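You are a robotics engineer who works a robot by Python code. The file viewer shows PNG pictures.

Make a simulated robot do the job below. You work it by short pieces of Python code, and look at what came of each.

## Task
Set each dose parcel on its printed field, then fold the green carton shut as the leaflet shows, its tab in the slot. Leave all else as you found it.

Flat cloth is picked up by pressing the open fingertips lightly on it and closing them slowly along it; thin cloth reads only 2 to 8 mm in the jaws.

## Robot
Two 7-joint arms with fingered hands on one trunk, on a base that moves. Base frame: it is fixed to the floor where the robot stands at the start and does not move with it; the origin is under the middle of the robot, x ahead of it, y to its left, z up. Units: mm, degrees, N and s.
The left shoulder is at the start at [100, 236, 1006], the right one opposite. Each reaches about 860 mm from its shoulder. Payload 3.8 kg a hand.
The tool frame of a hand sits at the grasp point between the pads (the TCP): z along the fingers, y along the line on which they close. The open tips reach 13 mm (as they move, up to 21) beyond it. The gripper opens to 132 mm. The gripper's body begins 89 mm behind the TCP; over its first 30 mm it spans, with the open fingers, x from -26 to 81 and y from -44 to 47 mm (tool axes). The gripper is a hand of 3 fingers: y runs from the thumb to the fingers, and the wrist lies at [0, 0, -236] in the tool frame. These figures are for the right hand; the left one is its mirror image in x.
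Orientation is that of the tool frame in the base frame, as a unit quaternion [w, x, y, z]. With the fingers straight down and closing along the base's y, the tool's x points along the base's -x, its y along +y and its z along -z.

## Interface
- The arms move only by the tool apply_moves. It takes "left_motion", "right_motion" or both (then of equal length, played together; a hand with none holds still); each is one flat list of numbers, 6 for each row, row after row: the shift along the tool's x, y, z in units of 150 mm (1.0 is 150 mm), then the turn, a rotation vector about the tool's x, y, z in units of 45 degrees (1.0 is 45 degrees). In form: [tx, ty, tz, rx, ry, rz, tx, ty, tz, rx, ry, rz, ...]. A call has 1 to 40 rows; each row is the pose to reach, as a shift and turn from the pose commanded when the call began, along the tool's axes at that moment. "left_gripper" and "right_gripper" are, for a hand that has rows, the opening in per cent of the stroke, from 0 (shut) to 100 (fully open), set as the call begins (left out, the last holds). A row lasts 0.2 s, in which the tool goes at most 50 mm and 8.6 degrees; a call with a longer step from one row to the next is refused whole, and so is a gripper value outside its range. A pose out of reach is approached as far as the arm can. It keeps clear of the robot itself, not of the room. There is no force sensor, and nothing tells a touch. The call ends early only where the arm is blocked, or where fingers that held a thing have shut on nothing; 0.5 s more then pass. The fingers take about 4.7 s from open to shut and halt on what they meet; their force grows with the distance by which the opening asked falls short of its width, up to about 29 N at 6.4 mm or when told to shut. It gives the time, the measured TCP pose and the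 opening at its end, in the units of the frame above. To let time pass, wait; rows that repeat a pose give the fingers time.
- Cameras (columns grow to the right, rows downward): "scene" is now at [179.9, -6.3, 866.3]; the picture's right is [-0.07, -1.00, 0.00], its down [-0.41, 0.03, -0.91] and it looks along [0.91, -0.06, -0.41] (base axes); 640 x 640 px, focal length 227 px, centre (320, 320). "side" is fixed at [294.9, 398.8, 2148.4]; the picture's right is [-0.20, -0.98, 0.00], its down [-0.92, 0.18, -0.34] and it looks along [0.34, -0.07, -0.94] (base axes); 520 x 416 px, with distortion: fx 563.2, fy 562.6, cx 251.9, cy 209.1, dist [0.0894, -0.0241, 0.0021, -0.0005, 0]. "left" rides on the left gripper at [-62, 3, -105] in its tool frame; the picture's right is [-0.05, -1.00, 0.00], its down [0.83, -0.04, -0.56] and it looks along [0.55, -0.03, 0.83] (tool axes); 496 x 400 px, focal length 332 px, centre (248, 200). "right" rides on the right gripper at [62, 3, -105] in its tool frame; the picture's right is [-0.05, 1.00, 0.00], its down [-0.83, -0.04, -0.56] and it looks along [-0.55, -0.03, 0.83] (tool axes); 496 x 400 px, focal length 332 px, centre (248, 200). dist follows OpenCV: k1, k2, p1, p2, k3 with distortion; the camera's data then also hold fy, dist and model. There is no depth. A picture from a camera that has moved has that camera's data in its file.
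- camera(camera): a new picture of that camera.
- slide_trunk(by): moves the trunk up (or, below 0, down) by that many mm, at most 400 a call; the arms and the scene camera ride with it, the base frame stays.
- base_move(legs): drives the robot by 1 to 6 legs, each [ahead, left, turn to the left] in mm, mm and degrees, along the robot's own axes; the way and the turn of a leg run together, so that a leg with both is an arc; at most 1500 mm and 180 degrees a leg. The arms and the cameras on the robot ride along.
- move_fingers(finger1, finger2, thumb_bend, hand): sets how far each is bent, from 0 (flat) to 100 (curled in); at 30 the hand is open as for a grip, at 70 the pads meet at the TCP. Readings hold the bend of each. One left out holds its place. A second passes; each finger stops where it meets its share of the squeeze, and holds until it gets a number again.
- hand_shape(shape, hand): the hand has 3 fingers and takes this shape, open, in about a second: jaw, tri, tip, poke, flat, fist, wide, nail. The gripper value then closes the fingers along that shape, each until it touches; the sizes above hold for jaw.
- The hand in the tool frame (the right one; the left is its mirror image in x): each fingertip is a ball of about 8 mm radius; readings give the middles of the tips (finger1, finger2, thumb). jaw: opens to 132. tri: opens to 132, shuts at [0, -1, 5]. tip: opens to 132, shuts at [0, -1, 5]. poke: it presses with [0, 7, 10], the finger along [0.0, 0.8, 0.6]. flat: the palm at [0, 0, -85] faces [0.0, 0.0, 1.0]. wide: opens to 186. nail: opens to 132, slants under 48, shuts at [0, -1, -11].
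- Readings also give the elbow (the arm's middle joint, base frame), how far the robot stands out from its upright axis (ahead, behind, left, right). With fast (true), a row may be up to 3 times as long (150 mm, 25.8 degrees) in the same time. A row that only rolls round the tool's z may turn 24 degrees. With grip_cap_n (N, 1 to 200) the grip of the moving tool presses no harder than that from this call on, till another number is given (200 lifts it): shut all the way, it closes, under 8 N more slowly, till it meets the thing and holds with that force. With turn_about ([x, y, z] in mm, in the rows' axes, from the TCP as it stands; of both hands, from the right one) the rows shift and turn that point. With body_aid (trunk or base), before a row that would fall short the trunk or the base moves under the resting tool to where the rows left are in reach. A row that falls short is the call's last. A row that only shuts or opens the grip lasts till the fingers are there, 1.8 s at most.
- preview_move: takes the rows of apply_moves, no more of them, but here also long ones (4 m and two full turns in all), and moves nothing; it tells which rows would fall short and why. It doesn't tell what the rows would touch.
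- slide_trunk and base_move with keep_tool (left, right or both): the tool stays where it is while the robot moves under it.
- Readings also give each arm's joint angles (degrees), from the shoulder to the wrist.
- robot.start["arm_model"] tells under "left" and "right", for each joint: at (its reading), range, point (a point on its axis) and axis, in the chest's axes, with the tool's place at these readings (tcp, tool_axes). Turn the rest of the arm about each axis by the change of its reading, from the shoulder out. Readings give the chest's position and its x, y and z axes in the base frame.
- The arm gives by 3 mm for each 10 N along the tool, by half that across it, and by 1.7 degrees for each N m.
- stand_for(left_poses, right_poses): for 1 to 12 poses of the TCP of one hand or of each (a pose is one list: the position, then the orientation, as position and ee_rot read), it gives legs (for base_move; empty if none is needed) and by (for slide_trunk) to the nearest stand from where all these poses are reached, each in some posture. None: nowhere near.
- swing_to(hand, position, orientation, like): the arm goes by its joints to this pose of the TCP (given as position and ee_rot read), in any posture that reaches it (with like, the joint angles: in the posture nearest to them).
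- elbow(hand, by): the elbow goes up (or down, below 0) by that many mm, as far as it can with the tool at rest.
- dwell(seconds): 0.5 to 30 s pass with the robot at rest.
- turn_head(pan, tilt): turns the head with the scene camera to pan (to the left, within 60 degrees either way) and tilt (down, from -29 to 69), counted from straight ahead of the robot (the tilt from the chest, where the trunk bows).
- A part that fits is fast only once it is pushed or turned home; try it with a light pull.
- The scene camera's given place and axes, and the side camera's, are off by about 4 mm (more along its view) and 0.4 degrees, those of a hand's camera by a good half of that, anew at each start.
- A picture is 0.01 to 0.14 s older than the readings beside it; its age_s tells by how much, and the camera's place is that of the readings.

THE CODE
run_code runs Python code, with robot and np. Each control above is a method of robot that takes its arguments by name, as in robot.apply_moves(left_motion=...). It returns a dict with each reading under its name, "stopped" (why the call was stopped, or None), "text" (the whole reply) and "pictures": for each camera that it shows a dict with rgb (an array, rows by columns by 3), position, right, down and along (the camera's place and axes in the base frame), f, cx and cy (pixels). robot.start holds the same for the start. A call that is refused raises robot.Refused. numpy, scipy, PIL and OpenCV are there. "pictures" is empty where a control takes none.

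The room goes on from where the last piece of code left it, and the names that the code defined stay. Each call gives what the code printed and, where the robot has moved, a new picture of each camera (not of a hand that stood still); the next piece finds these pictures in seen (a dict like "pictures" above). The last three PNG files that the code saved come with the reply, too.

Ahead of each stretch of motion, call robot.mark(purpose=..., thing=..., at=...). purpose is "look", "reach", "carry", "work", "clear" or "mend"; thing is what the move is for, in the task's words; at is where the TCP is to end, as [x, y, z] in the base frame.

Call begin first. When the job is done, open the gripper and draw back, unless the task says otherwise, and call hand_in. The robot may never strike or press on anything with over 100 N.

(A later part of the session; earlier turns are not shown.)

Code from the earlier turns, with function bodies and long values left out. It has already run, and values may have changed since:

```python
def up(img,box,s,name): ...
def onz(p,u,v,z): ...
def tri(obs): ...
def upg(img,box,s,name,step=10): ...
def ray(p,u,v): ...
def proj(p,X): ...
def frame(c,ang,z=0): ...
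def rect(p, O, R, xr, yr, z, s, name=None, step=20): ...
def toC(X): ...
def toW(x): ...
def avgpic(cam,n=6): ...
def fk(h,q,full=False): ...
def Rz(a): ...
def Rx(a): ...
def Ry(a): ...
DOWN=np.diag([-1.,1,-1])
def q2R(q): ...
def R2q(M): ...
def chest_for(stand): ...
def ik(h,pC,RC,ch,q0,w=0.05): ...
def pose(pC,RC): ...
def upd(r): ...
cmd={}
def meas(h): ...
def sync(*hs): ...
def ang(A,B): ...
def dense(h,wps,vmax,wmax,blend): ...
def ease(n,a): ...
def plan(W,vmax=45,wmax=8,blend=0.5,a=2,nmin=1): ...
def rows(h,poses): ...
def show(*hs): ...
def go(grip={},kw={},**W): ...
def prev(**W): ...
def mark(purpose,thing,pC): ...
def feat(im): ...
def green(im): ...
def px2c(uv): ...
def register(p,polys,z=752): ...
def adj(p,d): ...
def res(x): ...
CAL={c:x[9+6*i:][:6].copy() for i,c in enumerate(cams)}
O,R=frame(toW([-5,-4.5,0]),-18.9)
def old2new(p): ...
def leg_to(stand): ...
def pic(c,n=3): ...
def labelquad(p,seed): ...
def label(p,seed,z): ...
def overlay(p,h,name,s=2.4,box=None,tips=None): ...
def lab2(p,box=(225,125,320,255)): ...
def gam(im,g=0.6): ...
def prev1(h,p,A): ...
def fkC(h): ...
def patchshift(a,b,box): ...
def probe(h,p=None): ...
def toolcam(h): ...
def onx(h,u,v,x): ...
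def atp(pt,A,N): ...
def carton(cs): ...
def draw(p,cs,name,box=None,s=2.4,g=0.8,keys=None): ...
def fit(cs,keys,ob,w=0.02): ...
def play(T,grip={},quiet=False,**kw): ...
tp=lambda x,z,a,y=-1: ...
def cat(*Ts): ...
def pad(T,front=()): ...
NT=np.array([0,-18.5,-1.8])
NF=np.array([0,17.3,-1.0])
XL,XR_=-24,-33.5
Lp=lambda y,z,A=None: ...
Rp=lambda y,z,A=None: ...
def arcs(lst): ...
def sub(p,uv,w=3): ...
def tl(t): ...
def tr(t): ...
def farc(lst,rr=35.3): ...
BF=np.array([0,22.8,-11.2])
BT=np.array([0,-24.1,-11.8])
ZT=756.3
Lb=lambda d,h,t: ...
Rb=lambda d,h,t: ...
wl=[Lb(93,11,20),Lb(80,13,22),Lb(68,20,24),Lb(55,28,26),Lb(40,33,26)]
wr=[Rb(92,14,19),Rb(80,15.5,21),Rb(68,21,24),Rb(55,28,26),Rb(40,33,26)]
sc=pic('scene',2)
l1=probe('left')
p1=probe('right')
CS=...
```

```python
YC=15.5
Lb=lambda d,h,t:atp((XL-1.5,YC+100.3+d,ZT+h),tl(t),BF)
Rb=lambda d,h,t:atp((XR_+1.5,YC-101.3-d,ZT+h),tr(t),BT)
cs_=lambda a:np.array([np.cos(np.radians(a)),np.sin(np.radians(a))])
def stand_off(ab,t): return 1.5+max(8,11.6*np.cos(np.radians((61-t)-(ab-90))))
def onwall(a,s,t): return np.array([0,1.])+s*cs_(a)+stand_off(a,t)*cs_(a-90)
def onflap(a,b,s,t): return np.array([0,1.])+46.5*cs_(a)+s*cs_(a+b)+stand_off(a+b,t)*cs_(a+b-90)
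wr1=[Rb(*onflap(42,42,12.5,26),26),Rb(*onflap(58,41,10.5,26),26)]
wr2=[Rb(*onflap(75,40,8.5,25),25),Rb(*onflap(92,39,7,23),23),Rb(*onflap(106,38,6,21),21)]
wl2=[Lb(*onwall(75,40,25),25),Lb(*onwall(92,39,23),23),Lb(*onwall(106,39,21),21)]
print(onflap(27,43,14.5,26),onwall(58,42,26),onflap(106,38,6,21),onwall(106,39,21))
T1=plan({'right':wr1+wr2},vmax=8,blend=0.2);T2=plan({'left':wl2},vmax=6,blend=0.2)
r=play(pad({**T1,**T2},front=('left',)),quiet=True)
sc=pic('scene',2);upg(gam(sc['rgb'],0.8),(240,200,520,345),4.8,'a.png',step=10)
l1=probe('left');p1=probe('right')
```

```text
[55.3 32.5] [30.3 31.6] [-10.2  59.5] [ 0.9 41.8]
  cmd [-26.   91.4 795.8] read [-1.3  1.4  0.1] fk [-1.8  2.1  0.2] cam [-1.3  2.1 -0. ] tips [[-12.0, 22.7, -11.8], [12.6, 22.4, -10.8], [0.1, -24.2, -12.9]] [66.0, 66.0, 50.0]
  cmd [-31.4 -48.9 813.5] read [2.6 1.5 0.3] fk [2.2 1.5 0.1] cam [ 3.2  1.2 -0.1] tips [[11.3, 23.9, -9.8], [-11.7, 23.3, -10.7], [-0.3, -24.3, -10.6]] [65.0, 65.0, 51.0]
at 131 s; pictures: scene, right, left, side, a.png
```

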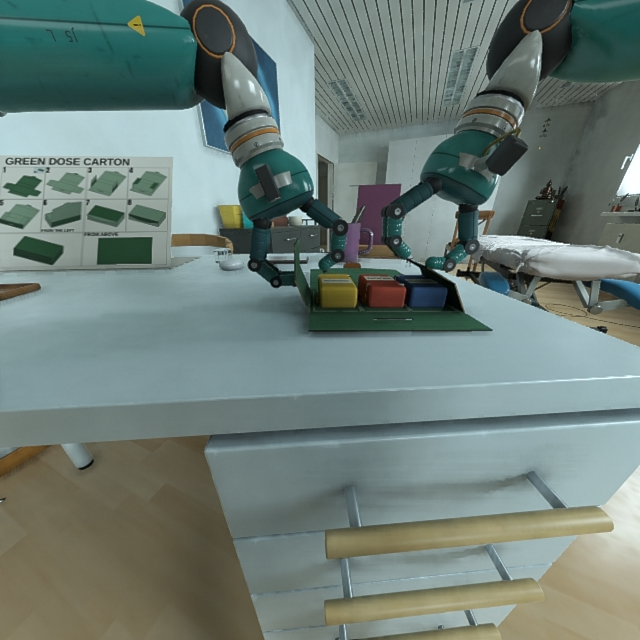

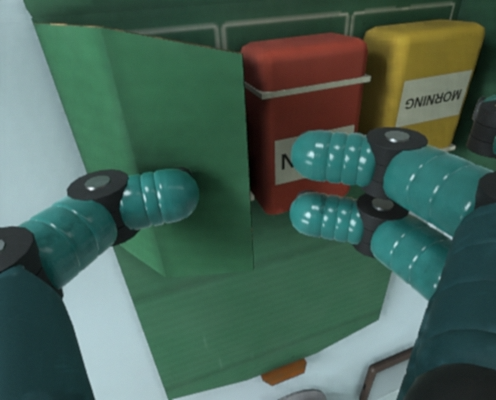

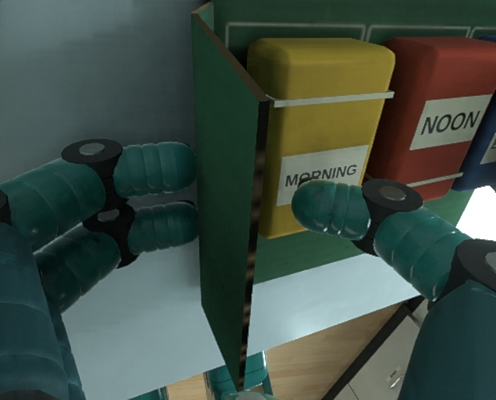

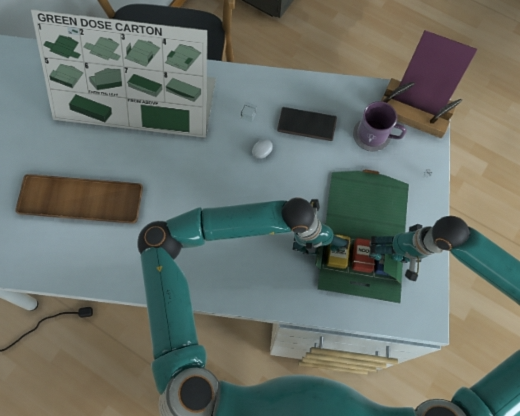

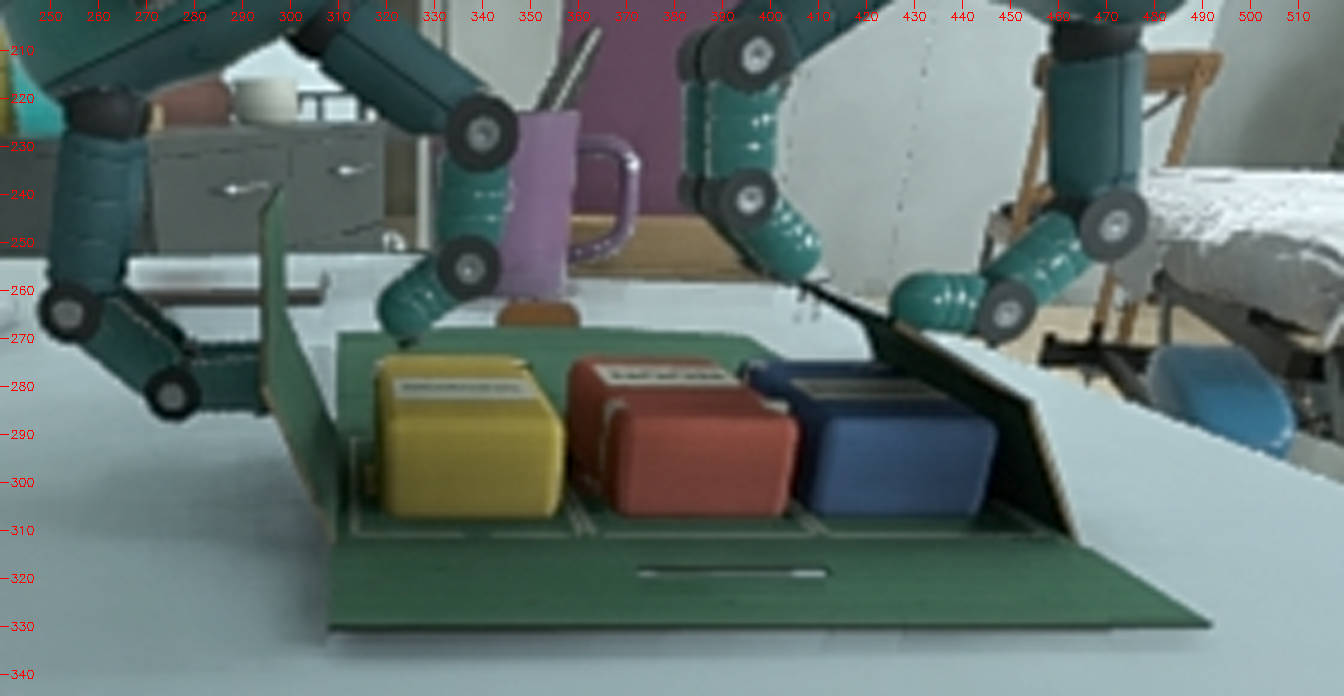

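```python
_carton0=carton
def carton(cs):
    c=dict(cs);c.update(x=0,y=0,z=0,yaw=0);Pn=_carton0(c);g=lambda k:cs.get(k,0.)
    for k,y in(('Y',65.3),('N',0),('B',-65.3)):
        y+=g('dy'+k);x=g('dx'+k)
        Pn['top'+k]=np.array([(x-37.5,y-23,34),(x+37.5,y-23,34),(x+37.5,y+23,34),(x-37.5,y+23,34)])
        Pn['front'+k]=np.array([(x-37.5,y-23,0),(x-37.5,y-23,34),(x-37.5,y+23,34),(x-37.5,y+23,0)])
    M=Rz(g('yaw'))@Rx(g('roll'))@Ry(g('pitch'))
    return {k:v@M.T+np.array([g('x'),g('y'),cs.get('z',757.3)+102*abs(np.sin(np.radians(g('roll'))))]) for k,v in Pn.items()}
q=adj(p1,CAL['right']);ql=adj(l1,CAL['left'])
CS=fit(dict(CS,y=-4,wl=70,fl=24,wr=108,fr=45,roll=1),['x','y','yaw','roll','wl','fl','wr','fr'],[(sc,'fl',1,(294.3,246)),(sc,'fl',2,(298,238)),(sc,'fl',0,(295.3,280)),(sc,'fr',1,(426,265.5)),(sc,'fr',2,(406,258)),(sc,'fr',0,(453.3,283)),(sc,'fw',1,(492,329.3)),(sc,'fw',2,(307.7,330)),(sc,'wr',0,(463,312)),(q,'flap',1,(168,399)),(q,'flap',4,(379,320)),(q,'fr',1,(243,54)),(q,'fr',2,(253,269)),(ql,'fl',2,(270,100))])
draw(q,CS,'a.png');draw(ql,CS,'b.png');draw(sc,CS,'c.png',box=(270,225,510,345),s=5.5)
```

```text
{'x': -27.0, 'y': -3.8, 'yaw': -1.8, 'flap': 0, 'tab': 94.8, 'wr': 120.5, 'fr': 33.0, 'wl': 70.4, 'fl': 20.9, 'roll': 0.9} rms 1.56
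at 131 s; pictures: a.png, b.png, c.png
```

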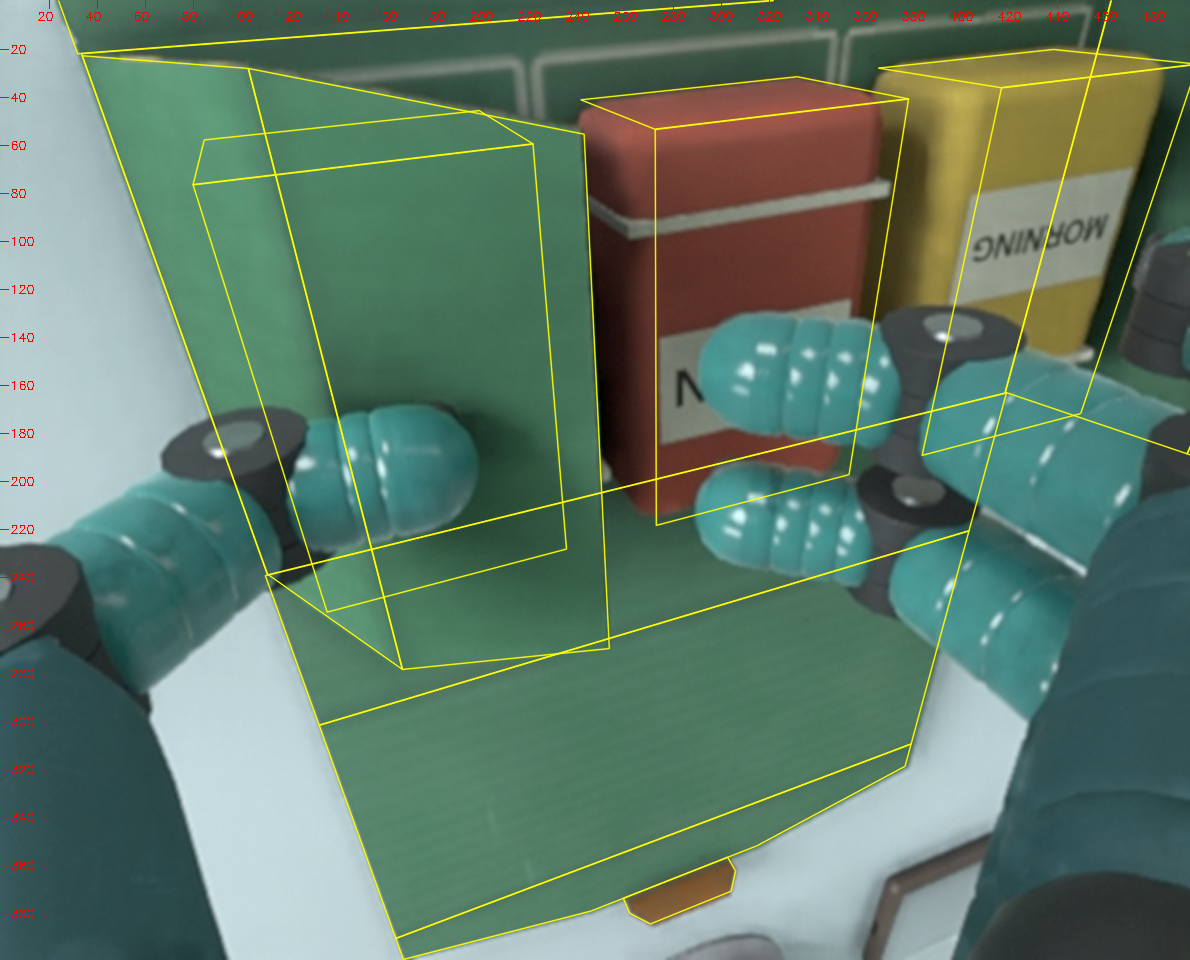

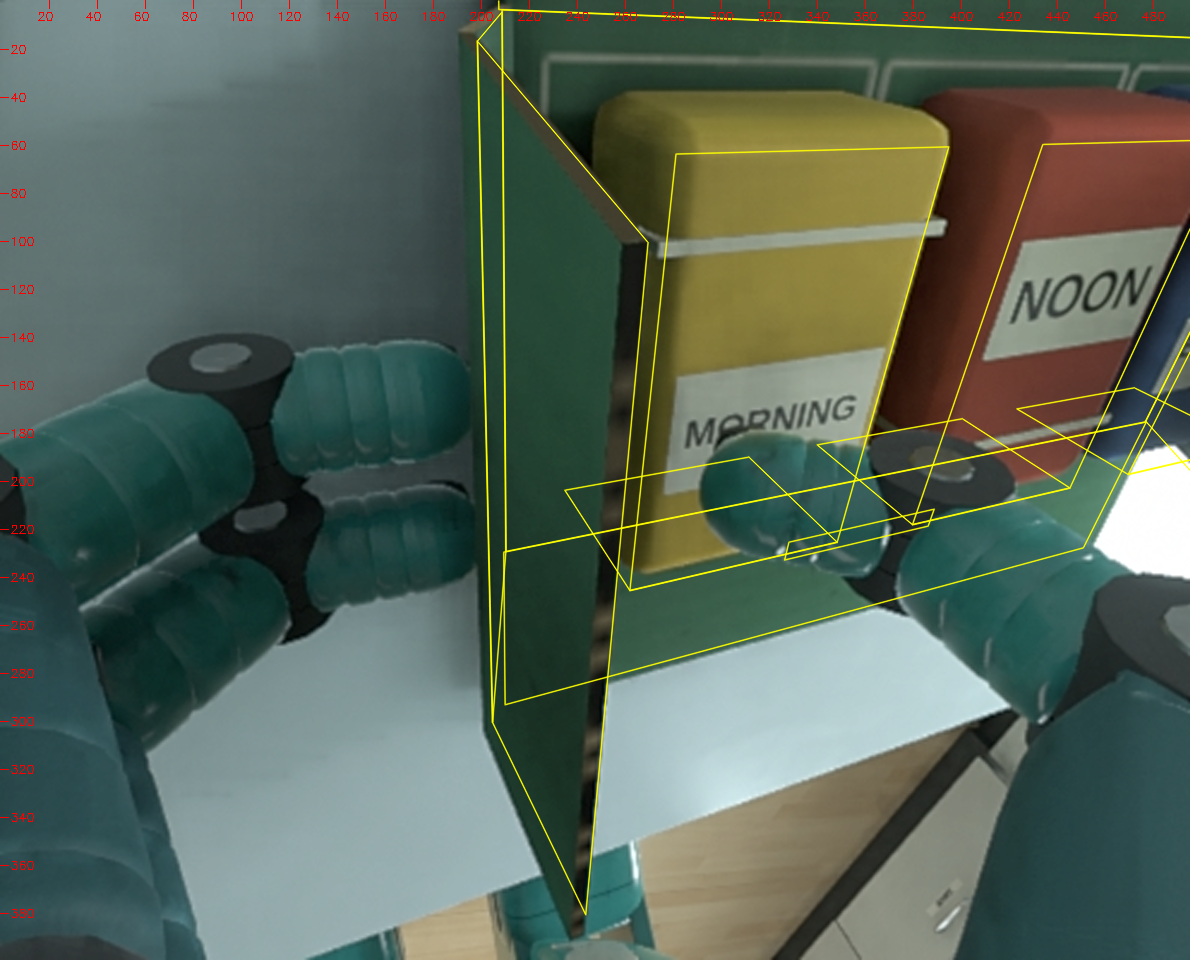

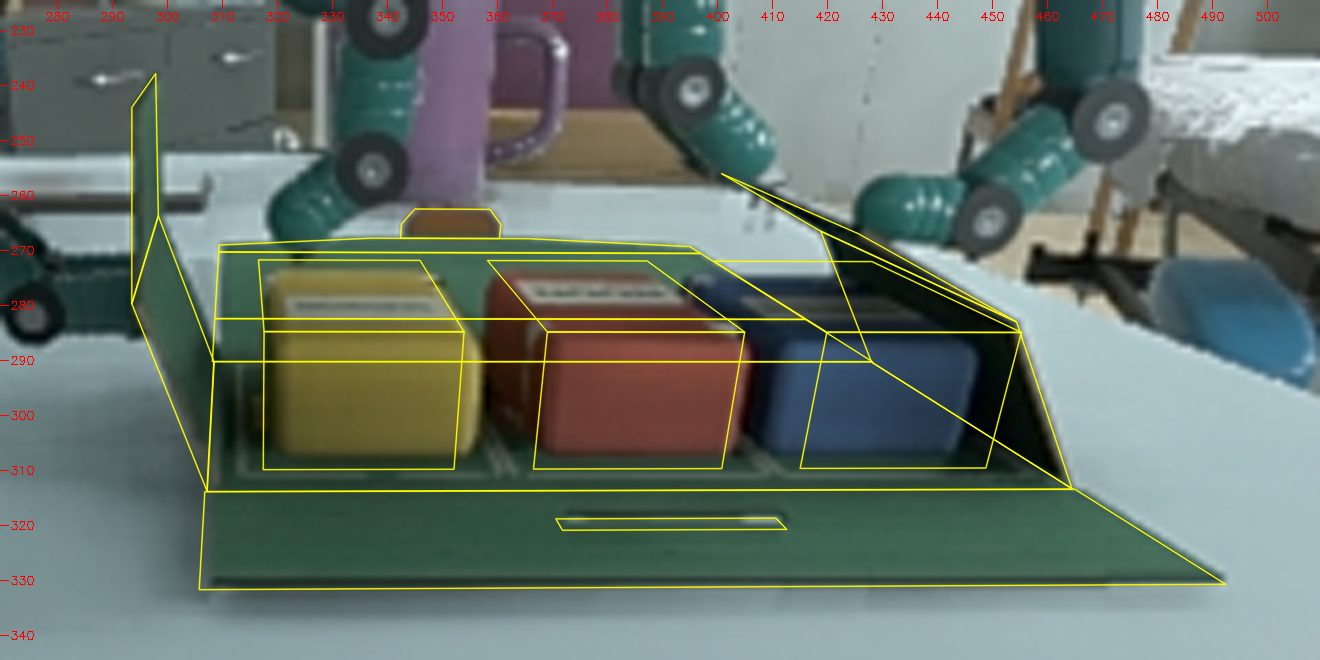

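```python
YC=-4
mark('mend','EVENING dose parcel',[-28,-60,790])
r=play(plan({'left':[Lb(34,26,24),Lb(46,20,26)],'right':[Rb(0,62,20),Rb(38,60,12)]},vmax=12,blend=0.3),quiet=True)
sc=pic('scene',2);upg(gam(sc['rgb'],0.8),(240,200,540,345),4.5,'a.png',step=10)
AB=Rz(88.2)@DOWN
r=go(right=[Rb(38,105,6),((-29,-75,866),Rz(50)@DOWN),((-30,-60,850),AB),((-30,-60,815),AB)],grip={'right':68},vmax=20,blend=0.3)
p1=probe('right');q=adj(p1,CAL['right']);sc2=pic('scene',2)
rect(q,O,R,(-110,60),(-130,60),792,5,'b.png',step=10);rect(q,O,R,(-140,60),(-130,110),757.3,4.5,'c.png',step=10)
```

```text
right pos [-28.1 -58.7 814. ] err [ 1.9  1.3 -1. ] ang 0.2 gap 86.4 q [103.6, 66.7, -57.3, 112.1, 92.3, -98.4, -108.5]
  cmd [-30. -60. 815.] read [ 1.9  1.3 -1. ] fk [ 0.9  1.8 -2.3] cam [ 1.9  2.  -0.1] tips [[12.7, 53.2, 5.0], [-12.2, 53.2, 4.7], [0.6, -53.8, 4.8]] [43.0, 43.0, 44.0]
at 138 s; pictures: scene, right, left, side, a.png, b.png, c.png
```

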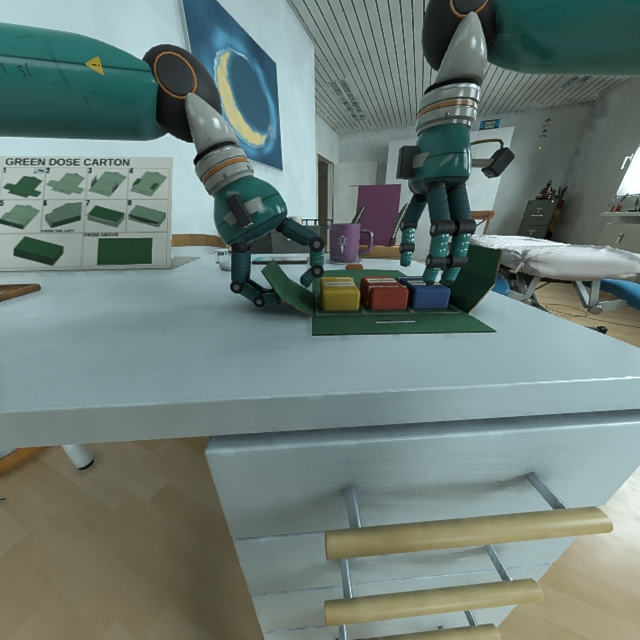

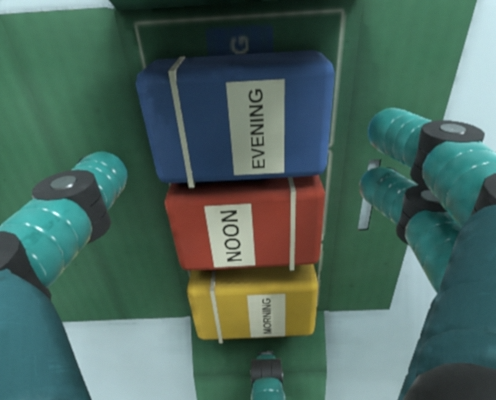

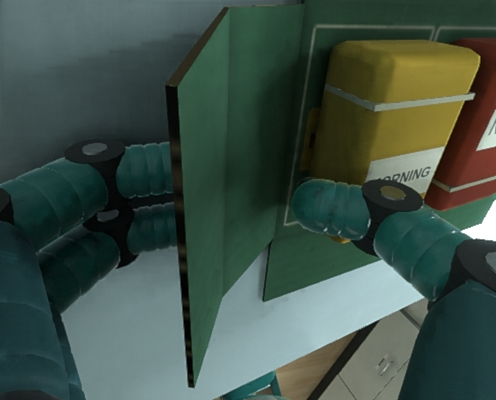

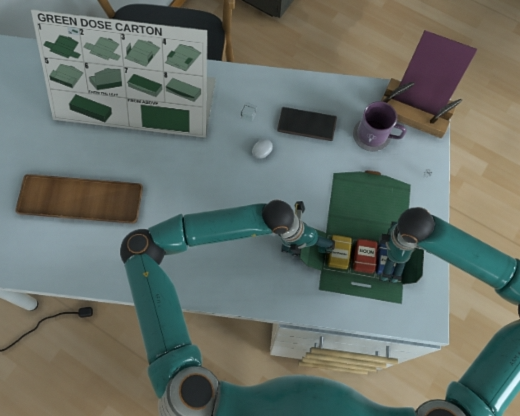

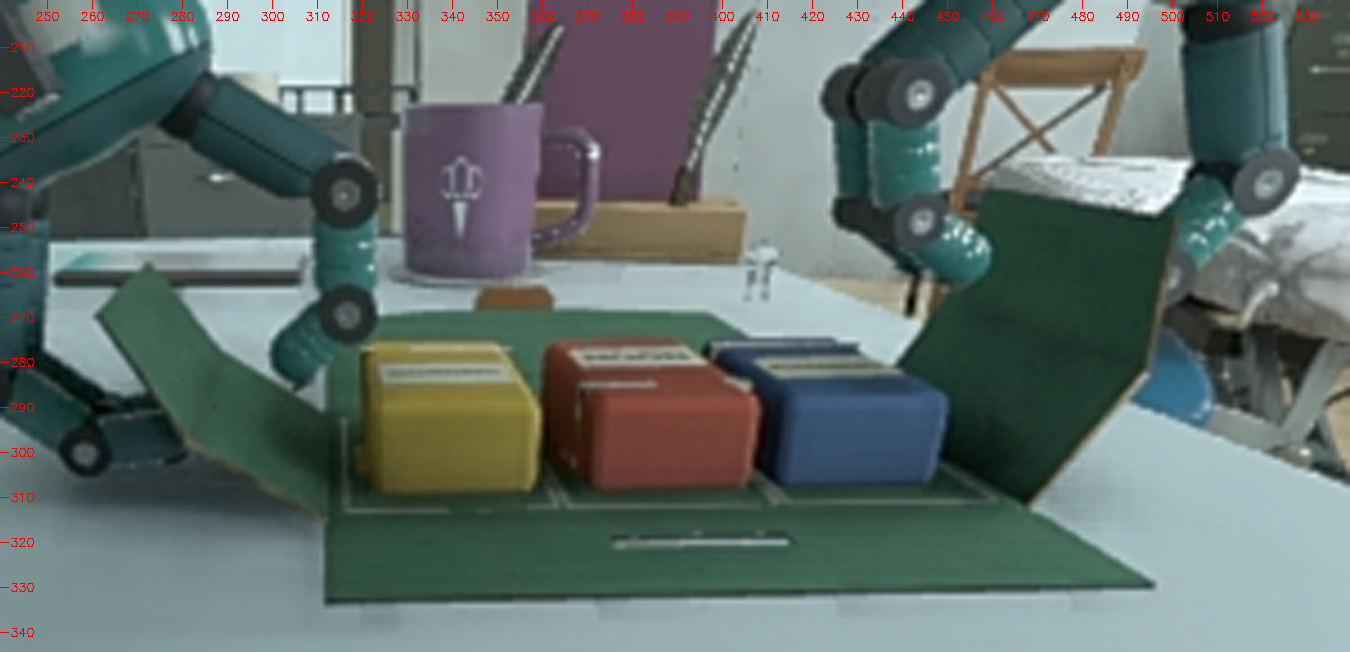

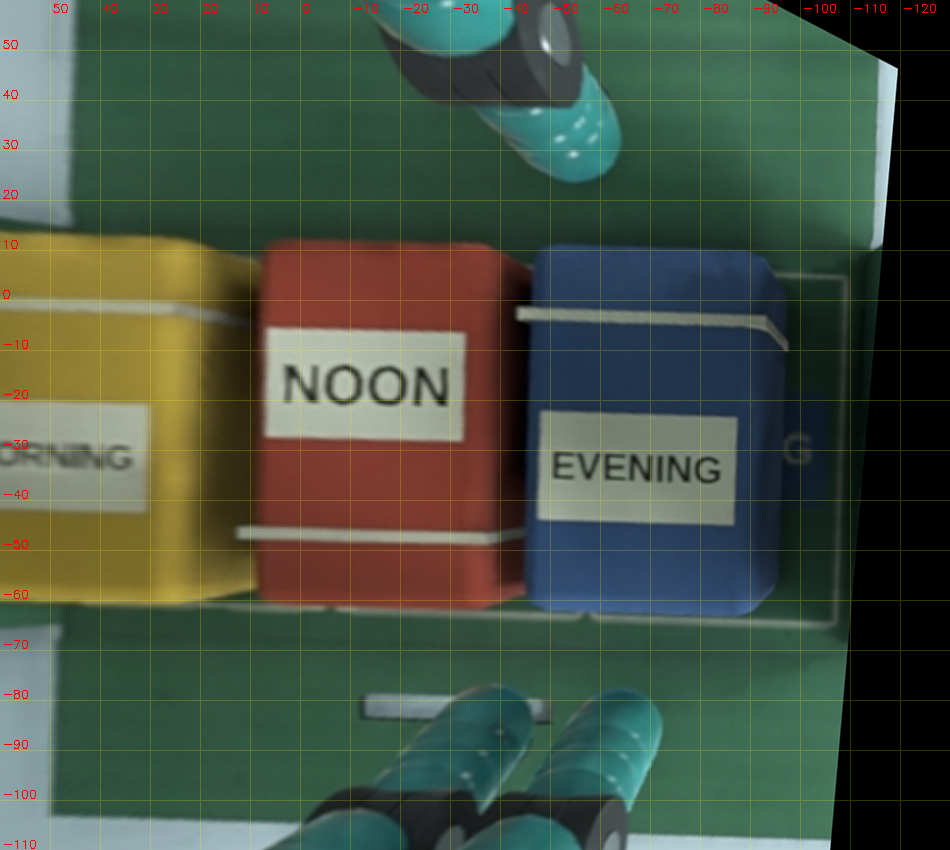

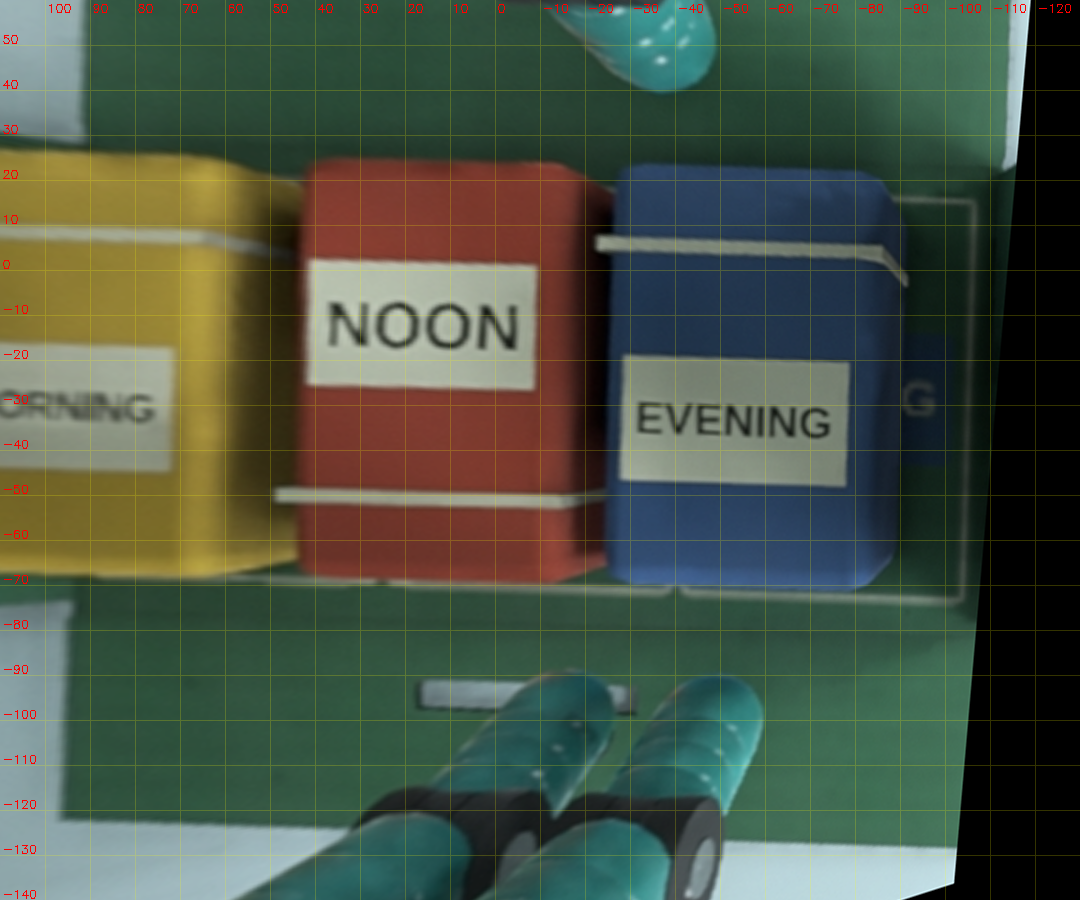

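```python
upg(gam(sc2['rgb'],0.8),(240,220,540,345),4.5,'a.png',step=10)
r=go(right=[((-28,-68,786),AB)],vmax=12)
r=play({'right':[cmd['right']]},grip={'right':45},grip_cap_n=10)
r=play(plan({'right':[((-28,-68,789),AB),((-28.3,-76.5,789),AB),((-28.3,-76.5,784),AB)]},vmax=4,blend=0.3))
p1=probe('right');q=adj(p1,CAL['right'])
rect(q,O,R,(-110,60),(-130,60),789.5,4,'b.png',step=10);rect(q,O,R,(-140,60),(-140,110),757.3,4,'c.png',step=10)
```

```text
right pos [-27.5 -66.6 784.4] err [ 0.5  1.4 -1.6] ang 0.2 gap 86.4 q [100.2, 67.2, -58.3, 112.5, 89.3, -95.7, -109.7]
right pos [-28.2 -65.4 786.9] err [-0.2  2.6  0.9] ang 0.1 gap 72.1 q [100.2, 67.2, -58.2, 112.6, 89.3, -95.7, -109.6]
right pos [-27.8 -75.3 785.2] err [0.5 1.2 1.2] ang 0.1 gap 71.4 q [99.4, 68.9, -57.8, 113.1, 89.3, -95.2, -110.9]
  cmd [-28.3 -76.5 784. ] read [0.5 1.2 1.2] fk [0.5 1.  0.3] cam [0.2 0.8 2.6] tips [[11.9, 43.6, 3.6], [-12.2, 42.7, 2.4], [-0.5, -46.9, 3.8]] [49.0, 49.0, 48.0]
at 142 s; pictures: scene, right, side, a.png, b.png, c.png
```

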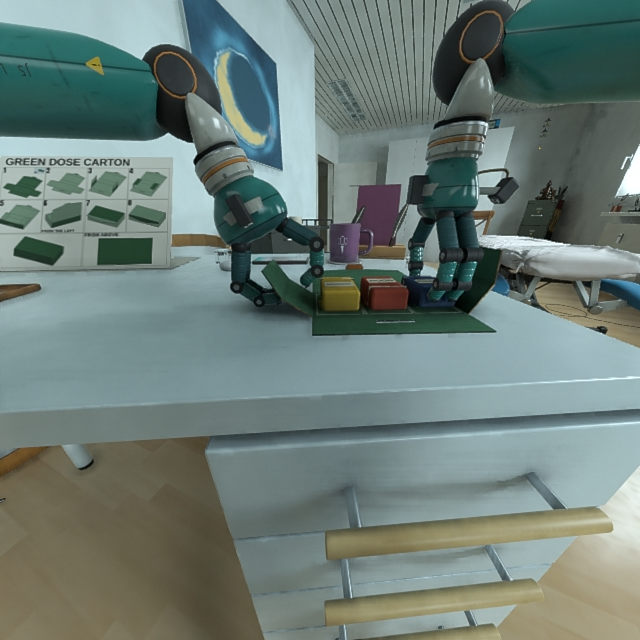

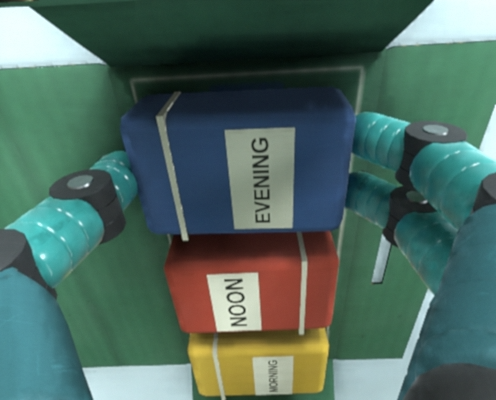

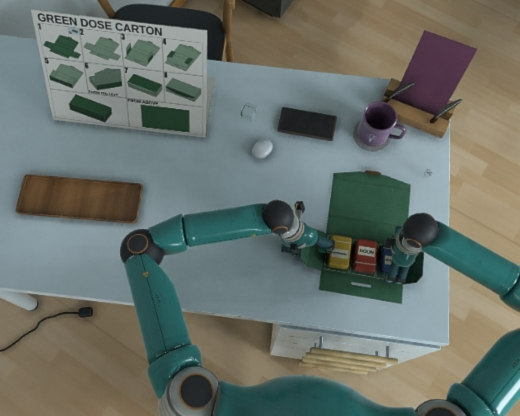

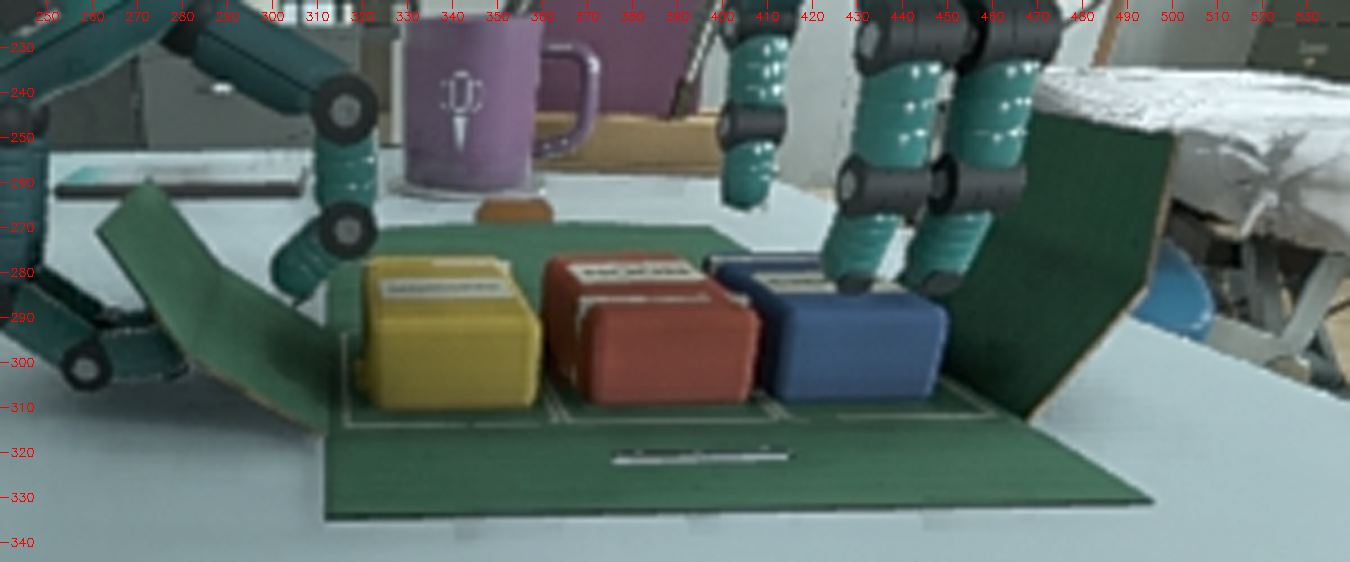

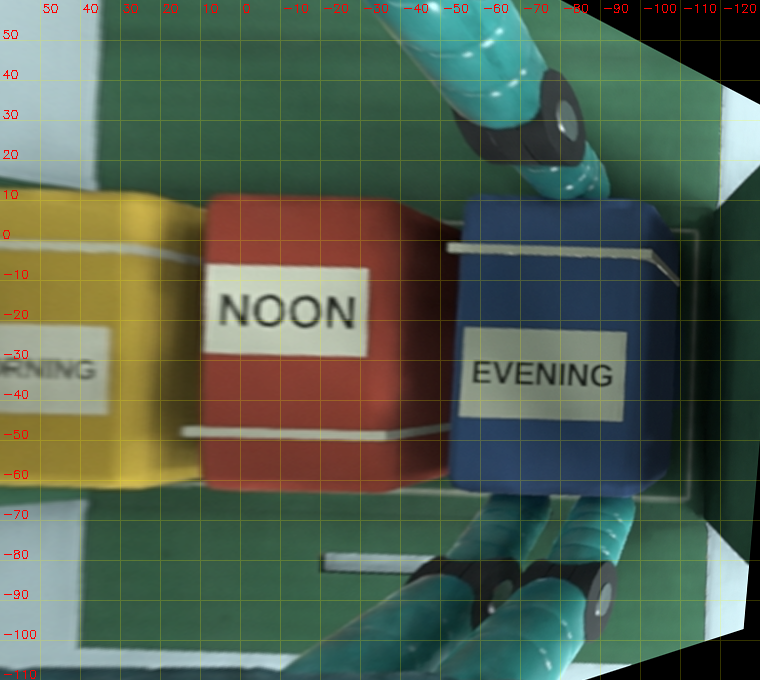

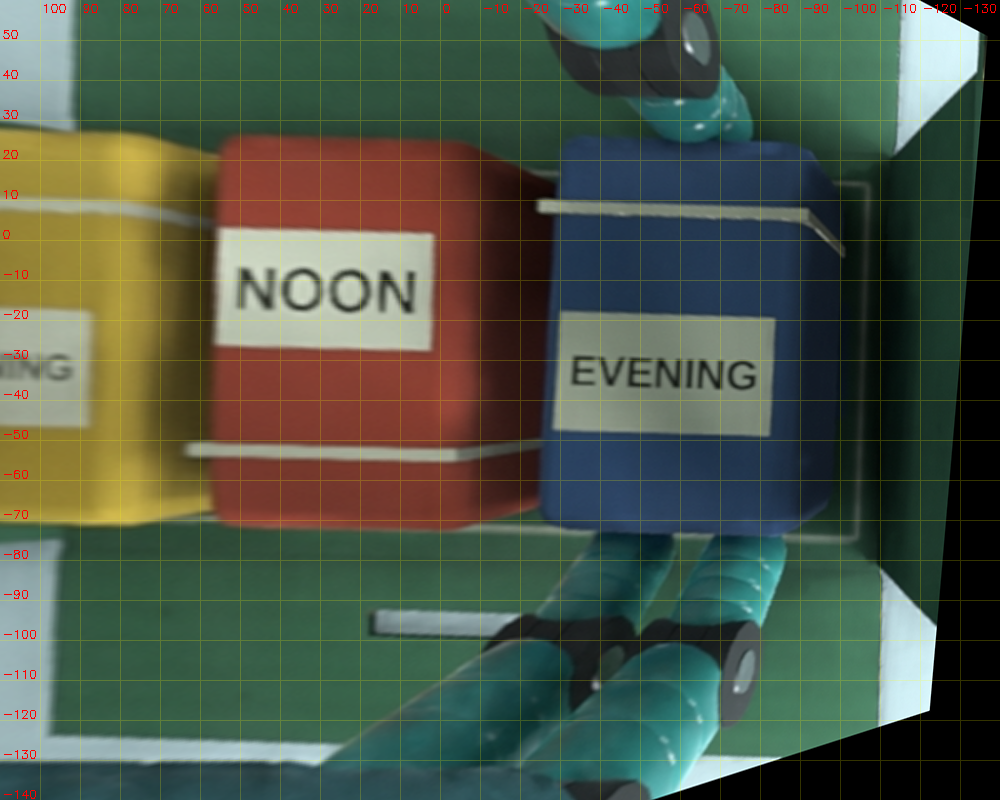

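```python
CS=fit(dict(CS,y=-9,wl=35,fl=24,wr=60,fr=30,roll=0),['x','y','yaw','wl','fl','wr','fr'],[(sc2,'fl',1,(261,270.5)),(sc2,'fl',2,(272.5,259)),(sc2,'fl',0,(280.5,298)),(sc2,'fr',1,(500,248.5)),(sc2,'fr',0,(493.7,283)),(sc2,'fw',1,(496,330.3)),(sc2,'fw',2,(311.5,334)),(sc2,'wr',0,(468,312.5))])
YC=-9
mark('work','left side wall of the green carton',Lb(*onwall(112,40,21),21)[0])
wl=[Lb(*onwall(a,s,t),t) for a,s,t in((38,43,30),(55,42.5,28),(75,41.5,25),(95,41,23),(113,40.5,21))]
T={**plan({'left':wl},vmax=8,wmax=5,blend=0.2),**plan({'right':[((-28.3,-76.5,782.5),AB)]})}
r=play(pad(T),quiet=True)
sc=pic('scene',2);upg(gam(sc['rgb'],0.8),(260,200,410,345),6,'a.png',step=10)
r=upd(robot.dwell(seconds=6))
sc1=pic('scene',2);l1=probe('left')
r=play(plan({'left':[Lb(*onwall(85,41,22),22),Lb(*onwall(48,43,24),24)]},vmax=12),quiet=True)
sc2=pic('scene',2);upg(gam(sc1['rgb'],0.8),(260,200,410,345),6,'b.png',step=10);upg(gam(sc2['rgb'],0.8),(240,200,390,345),6,'c.png',step=10)
```

```text
{'x': -24.0, 'y': -10.7, 'yaw': -1.9, 'flap': 0, 'tab': 94.8, 'wr': 60.9, 'fr': 28.6, 'wl': 31.4, 'fl': 25.4, 'roll': 0} rms 0.42
  cmd [-26.   61.8 797.2] read [-0.2  2.4  0.8] fk [-0.8  2.3 -0.8] cam [0.8 4.1 0.5] tips [[-11.9, 23.2, -11.5], [12.3, 24.1, -10.7], [0.1, -24.2, -12.9]] [66.0, 66.0, 50.0]
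at 152 s; pictures: scene, left, side, a.png, b.png, c.png
```

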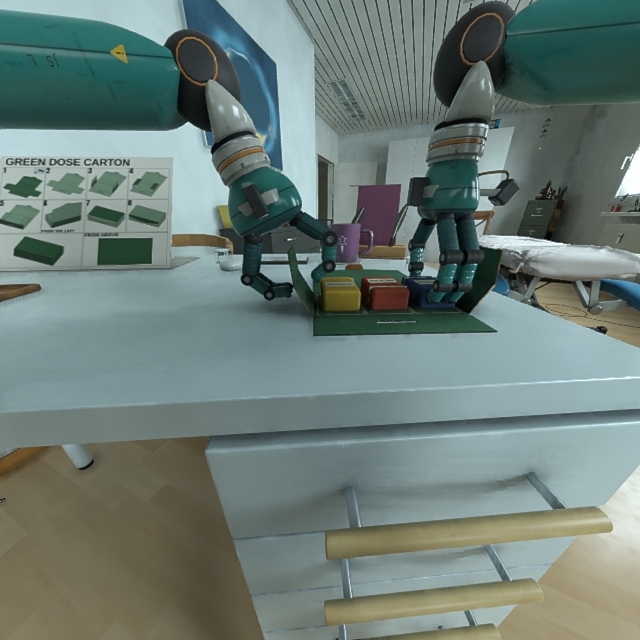

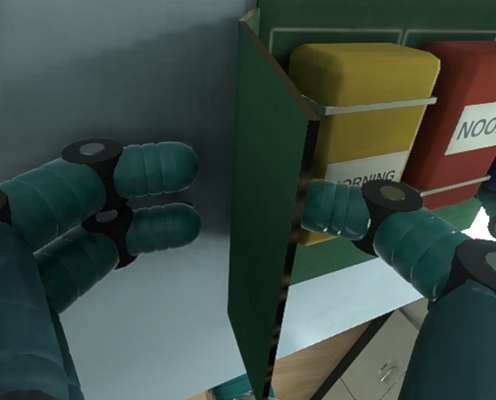

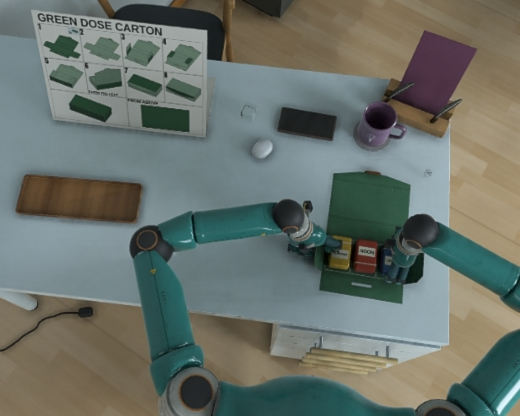

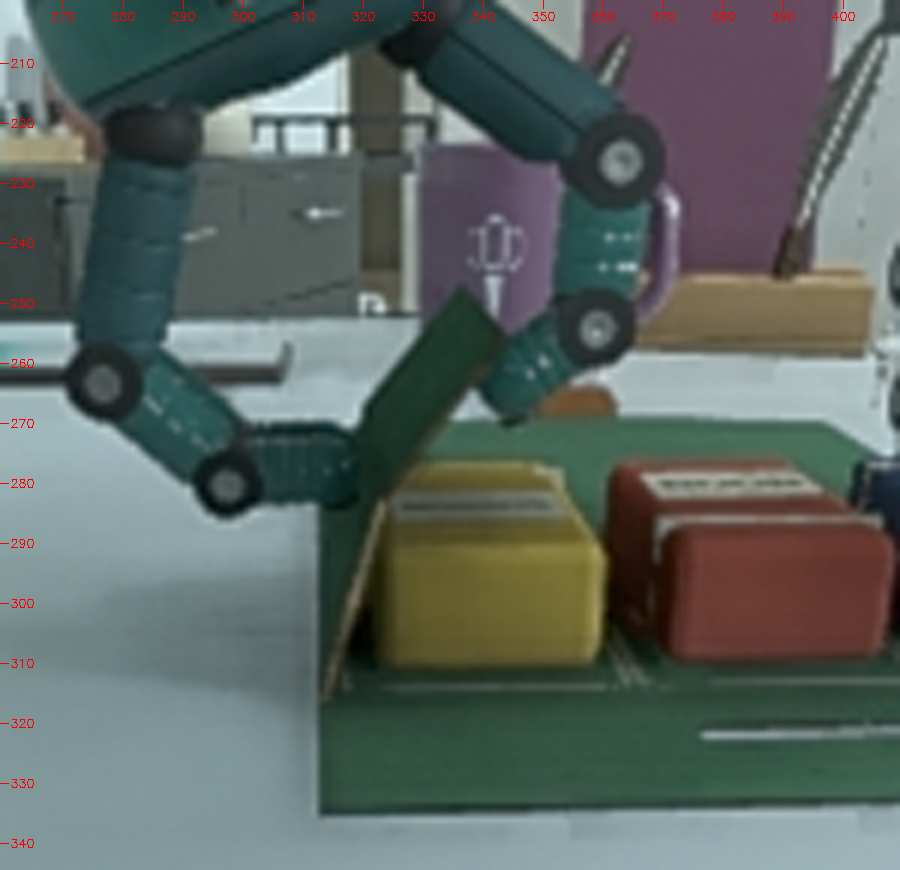

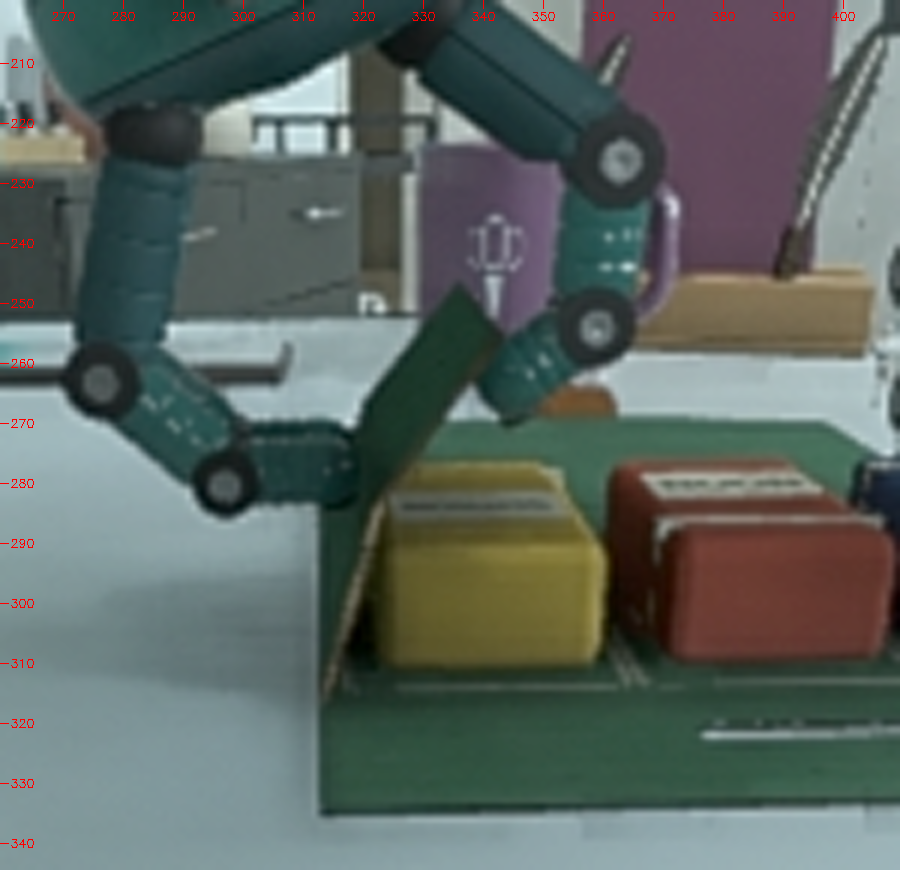

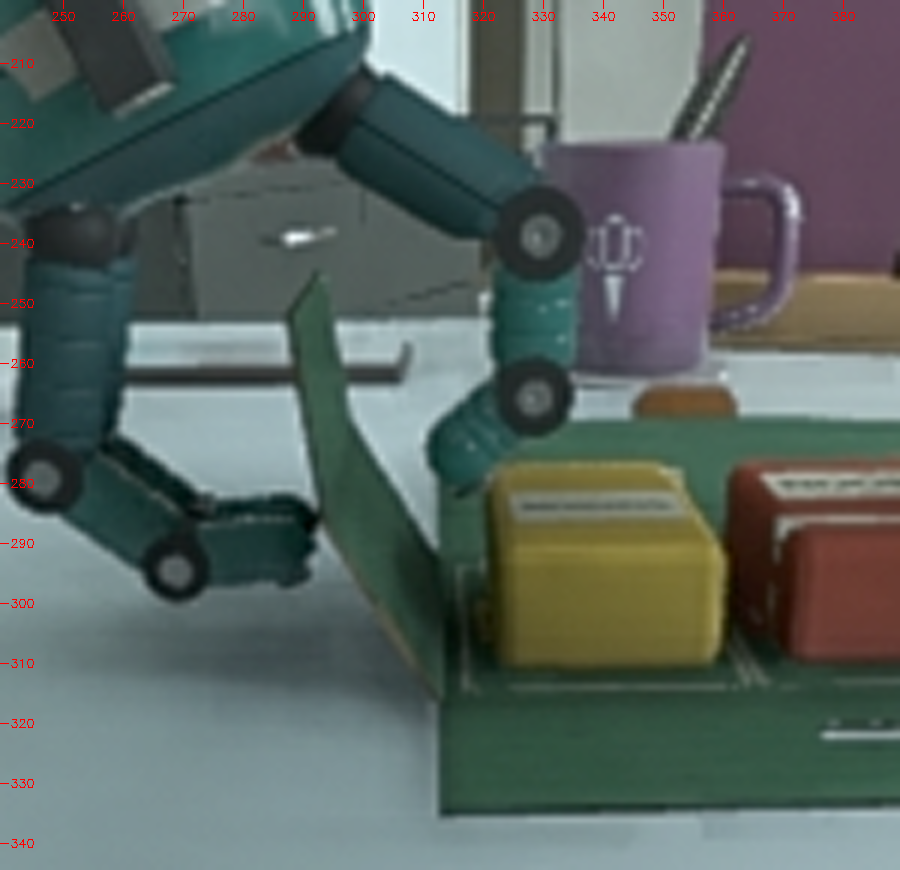

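```python
YC=-11
def tipflap(a,b,s): return np.array([0,1.])+46.5*cs_(a)+s*cs_(a+b)+1.5*cs_(a+b-90)
def tl(t): return Rz(-1.9)@Rx(-t)@DOWN
def tr(t): return Rz(-1.9)@Rx(t)@DOWN
Ln=lambda d,h,t:atp((-24,YC+100.3+d,ZT+h),tl(t),NF)
Rn=lambda d,h,t:atp((-32,YC-102.5-d,ZT+h),tr(t),NT)
FP=[(58,25,18),(78,36,15),(94,52,12),(97,72,9),(92,92,7),(82,107,5),(70,120,3)]
mark('work','left side flap of the green carton',Ln(*tipflap(70,120,30),3)[0])
w=[Ln(42,50,22),Ln(37,69,19)]+[Ln(*tipflap(a,b,30),t) for a,b,t in FP]
r=play(plan({'left':w},vmax=9,wmax=5,blend=0.3),quiet=True)
sc1=pic('scene',2);l1=probe('left')
w=[Ln(*tipflap(a,b,30),t) for a,b,t in((72,100,4),(68,80,5),(58,58,6))]+[Ln(22,80,6)]
r=play(plan({'left':w},vmax=12,wmax=5,blend=0.3),quiet=True)
sc2=pic('scene',2);upg(gam(sc1['rgb'],0.8),(260,200,410,345),6,'b.png',step=10);upg(gam(sc2['rgb'],0.8),(240,200,390,345),6,'c.png',step=10)
```

```text
cmd [-24.6  58.1 797.2] read [-0.5  3.4  1.2] fk [ 0.1  1.9 -0.6] cam [0.3 1.3 0.5] tips [[-11.4, 21.9, -12.0], [12.1, 22.7, -11.1], [0.1, -24.2, -12.9]] [68.0, 66.0, 50.0]
at 158 s; pictures: scene, left, side, b.png, c.png
```

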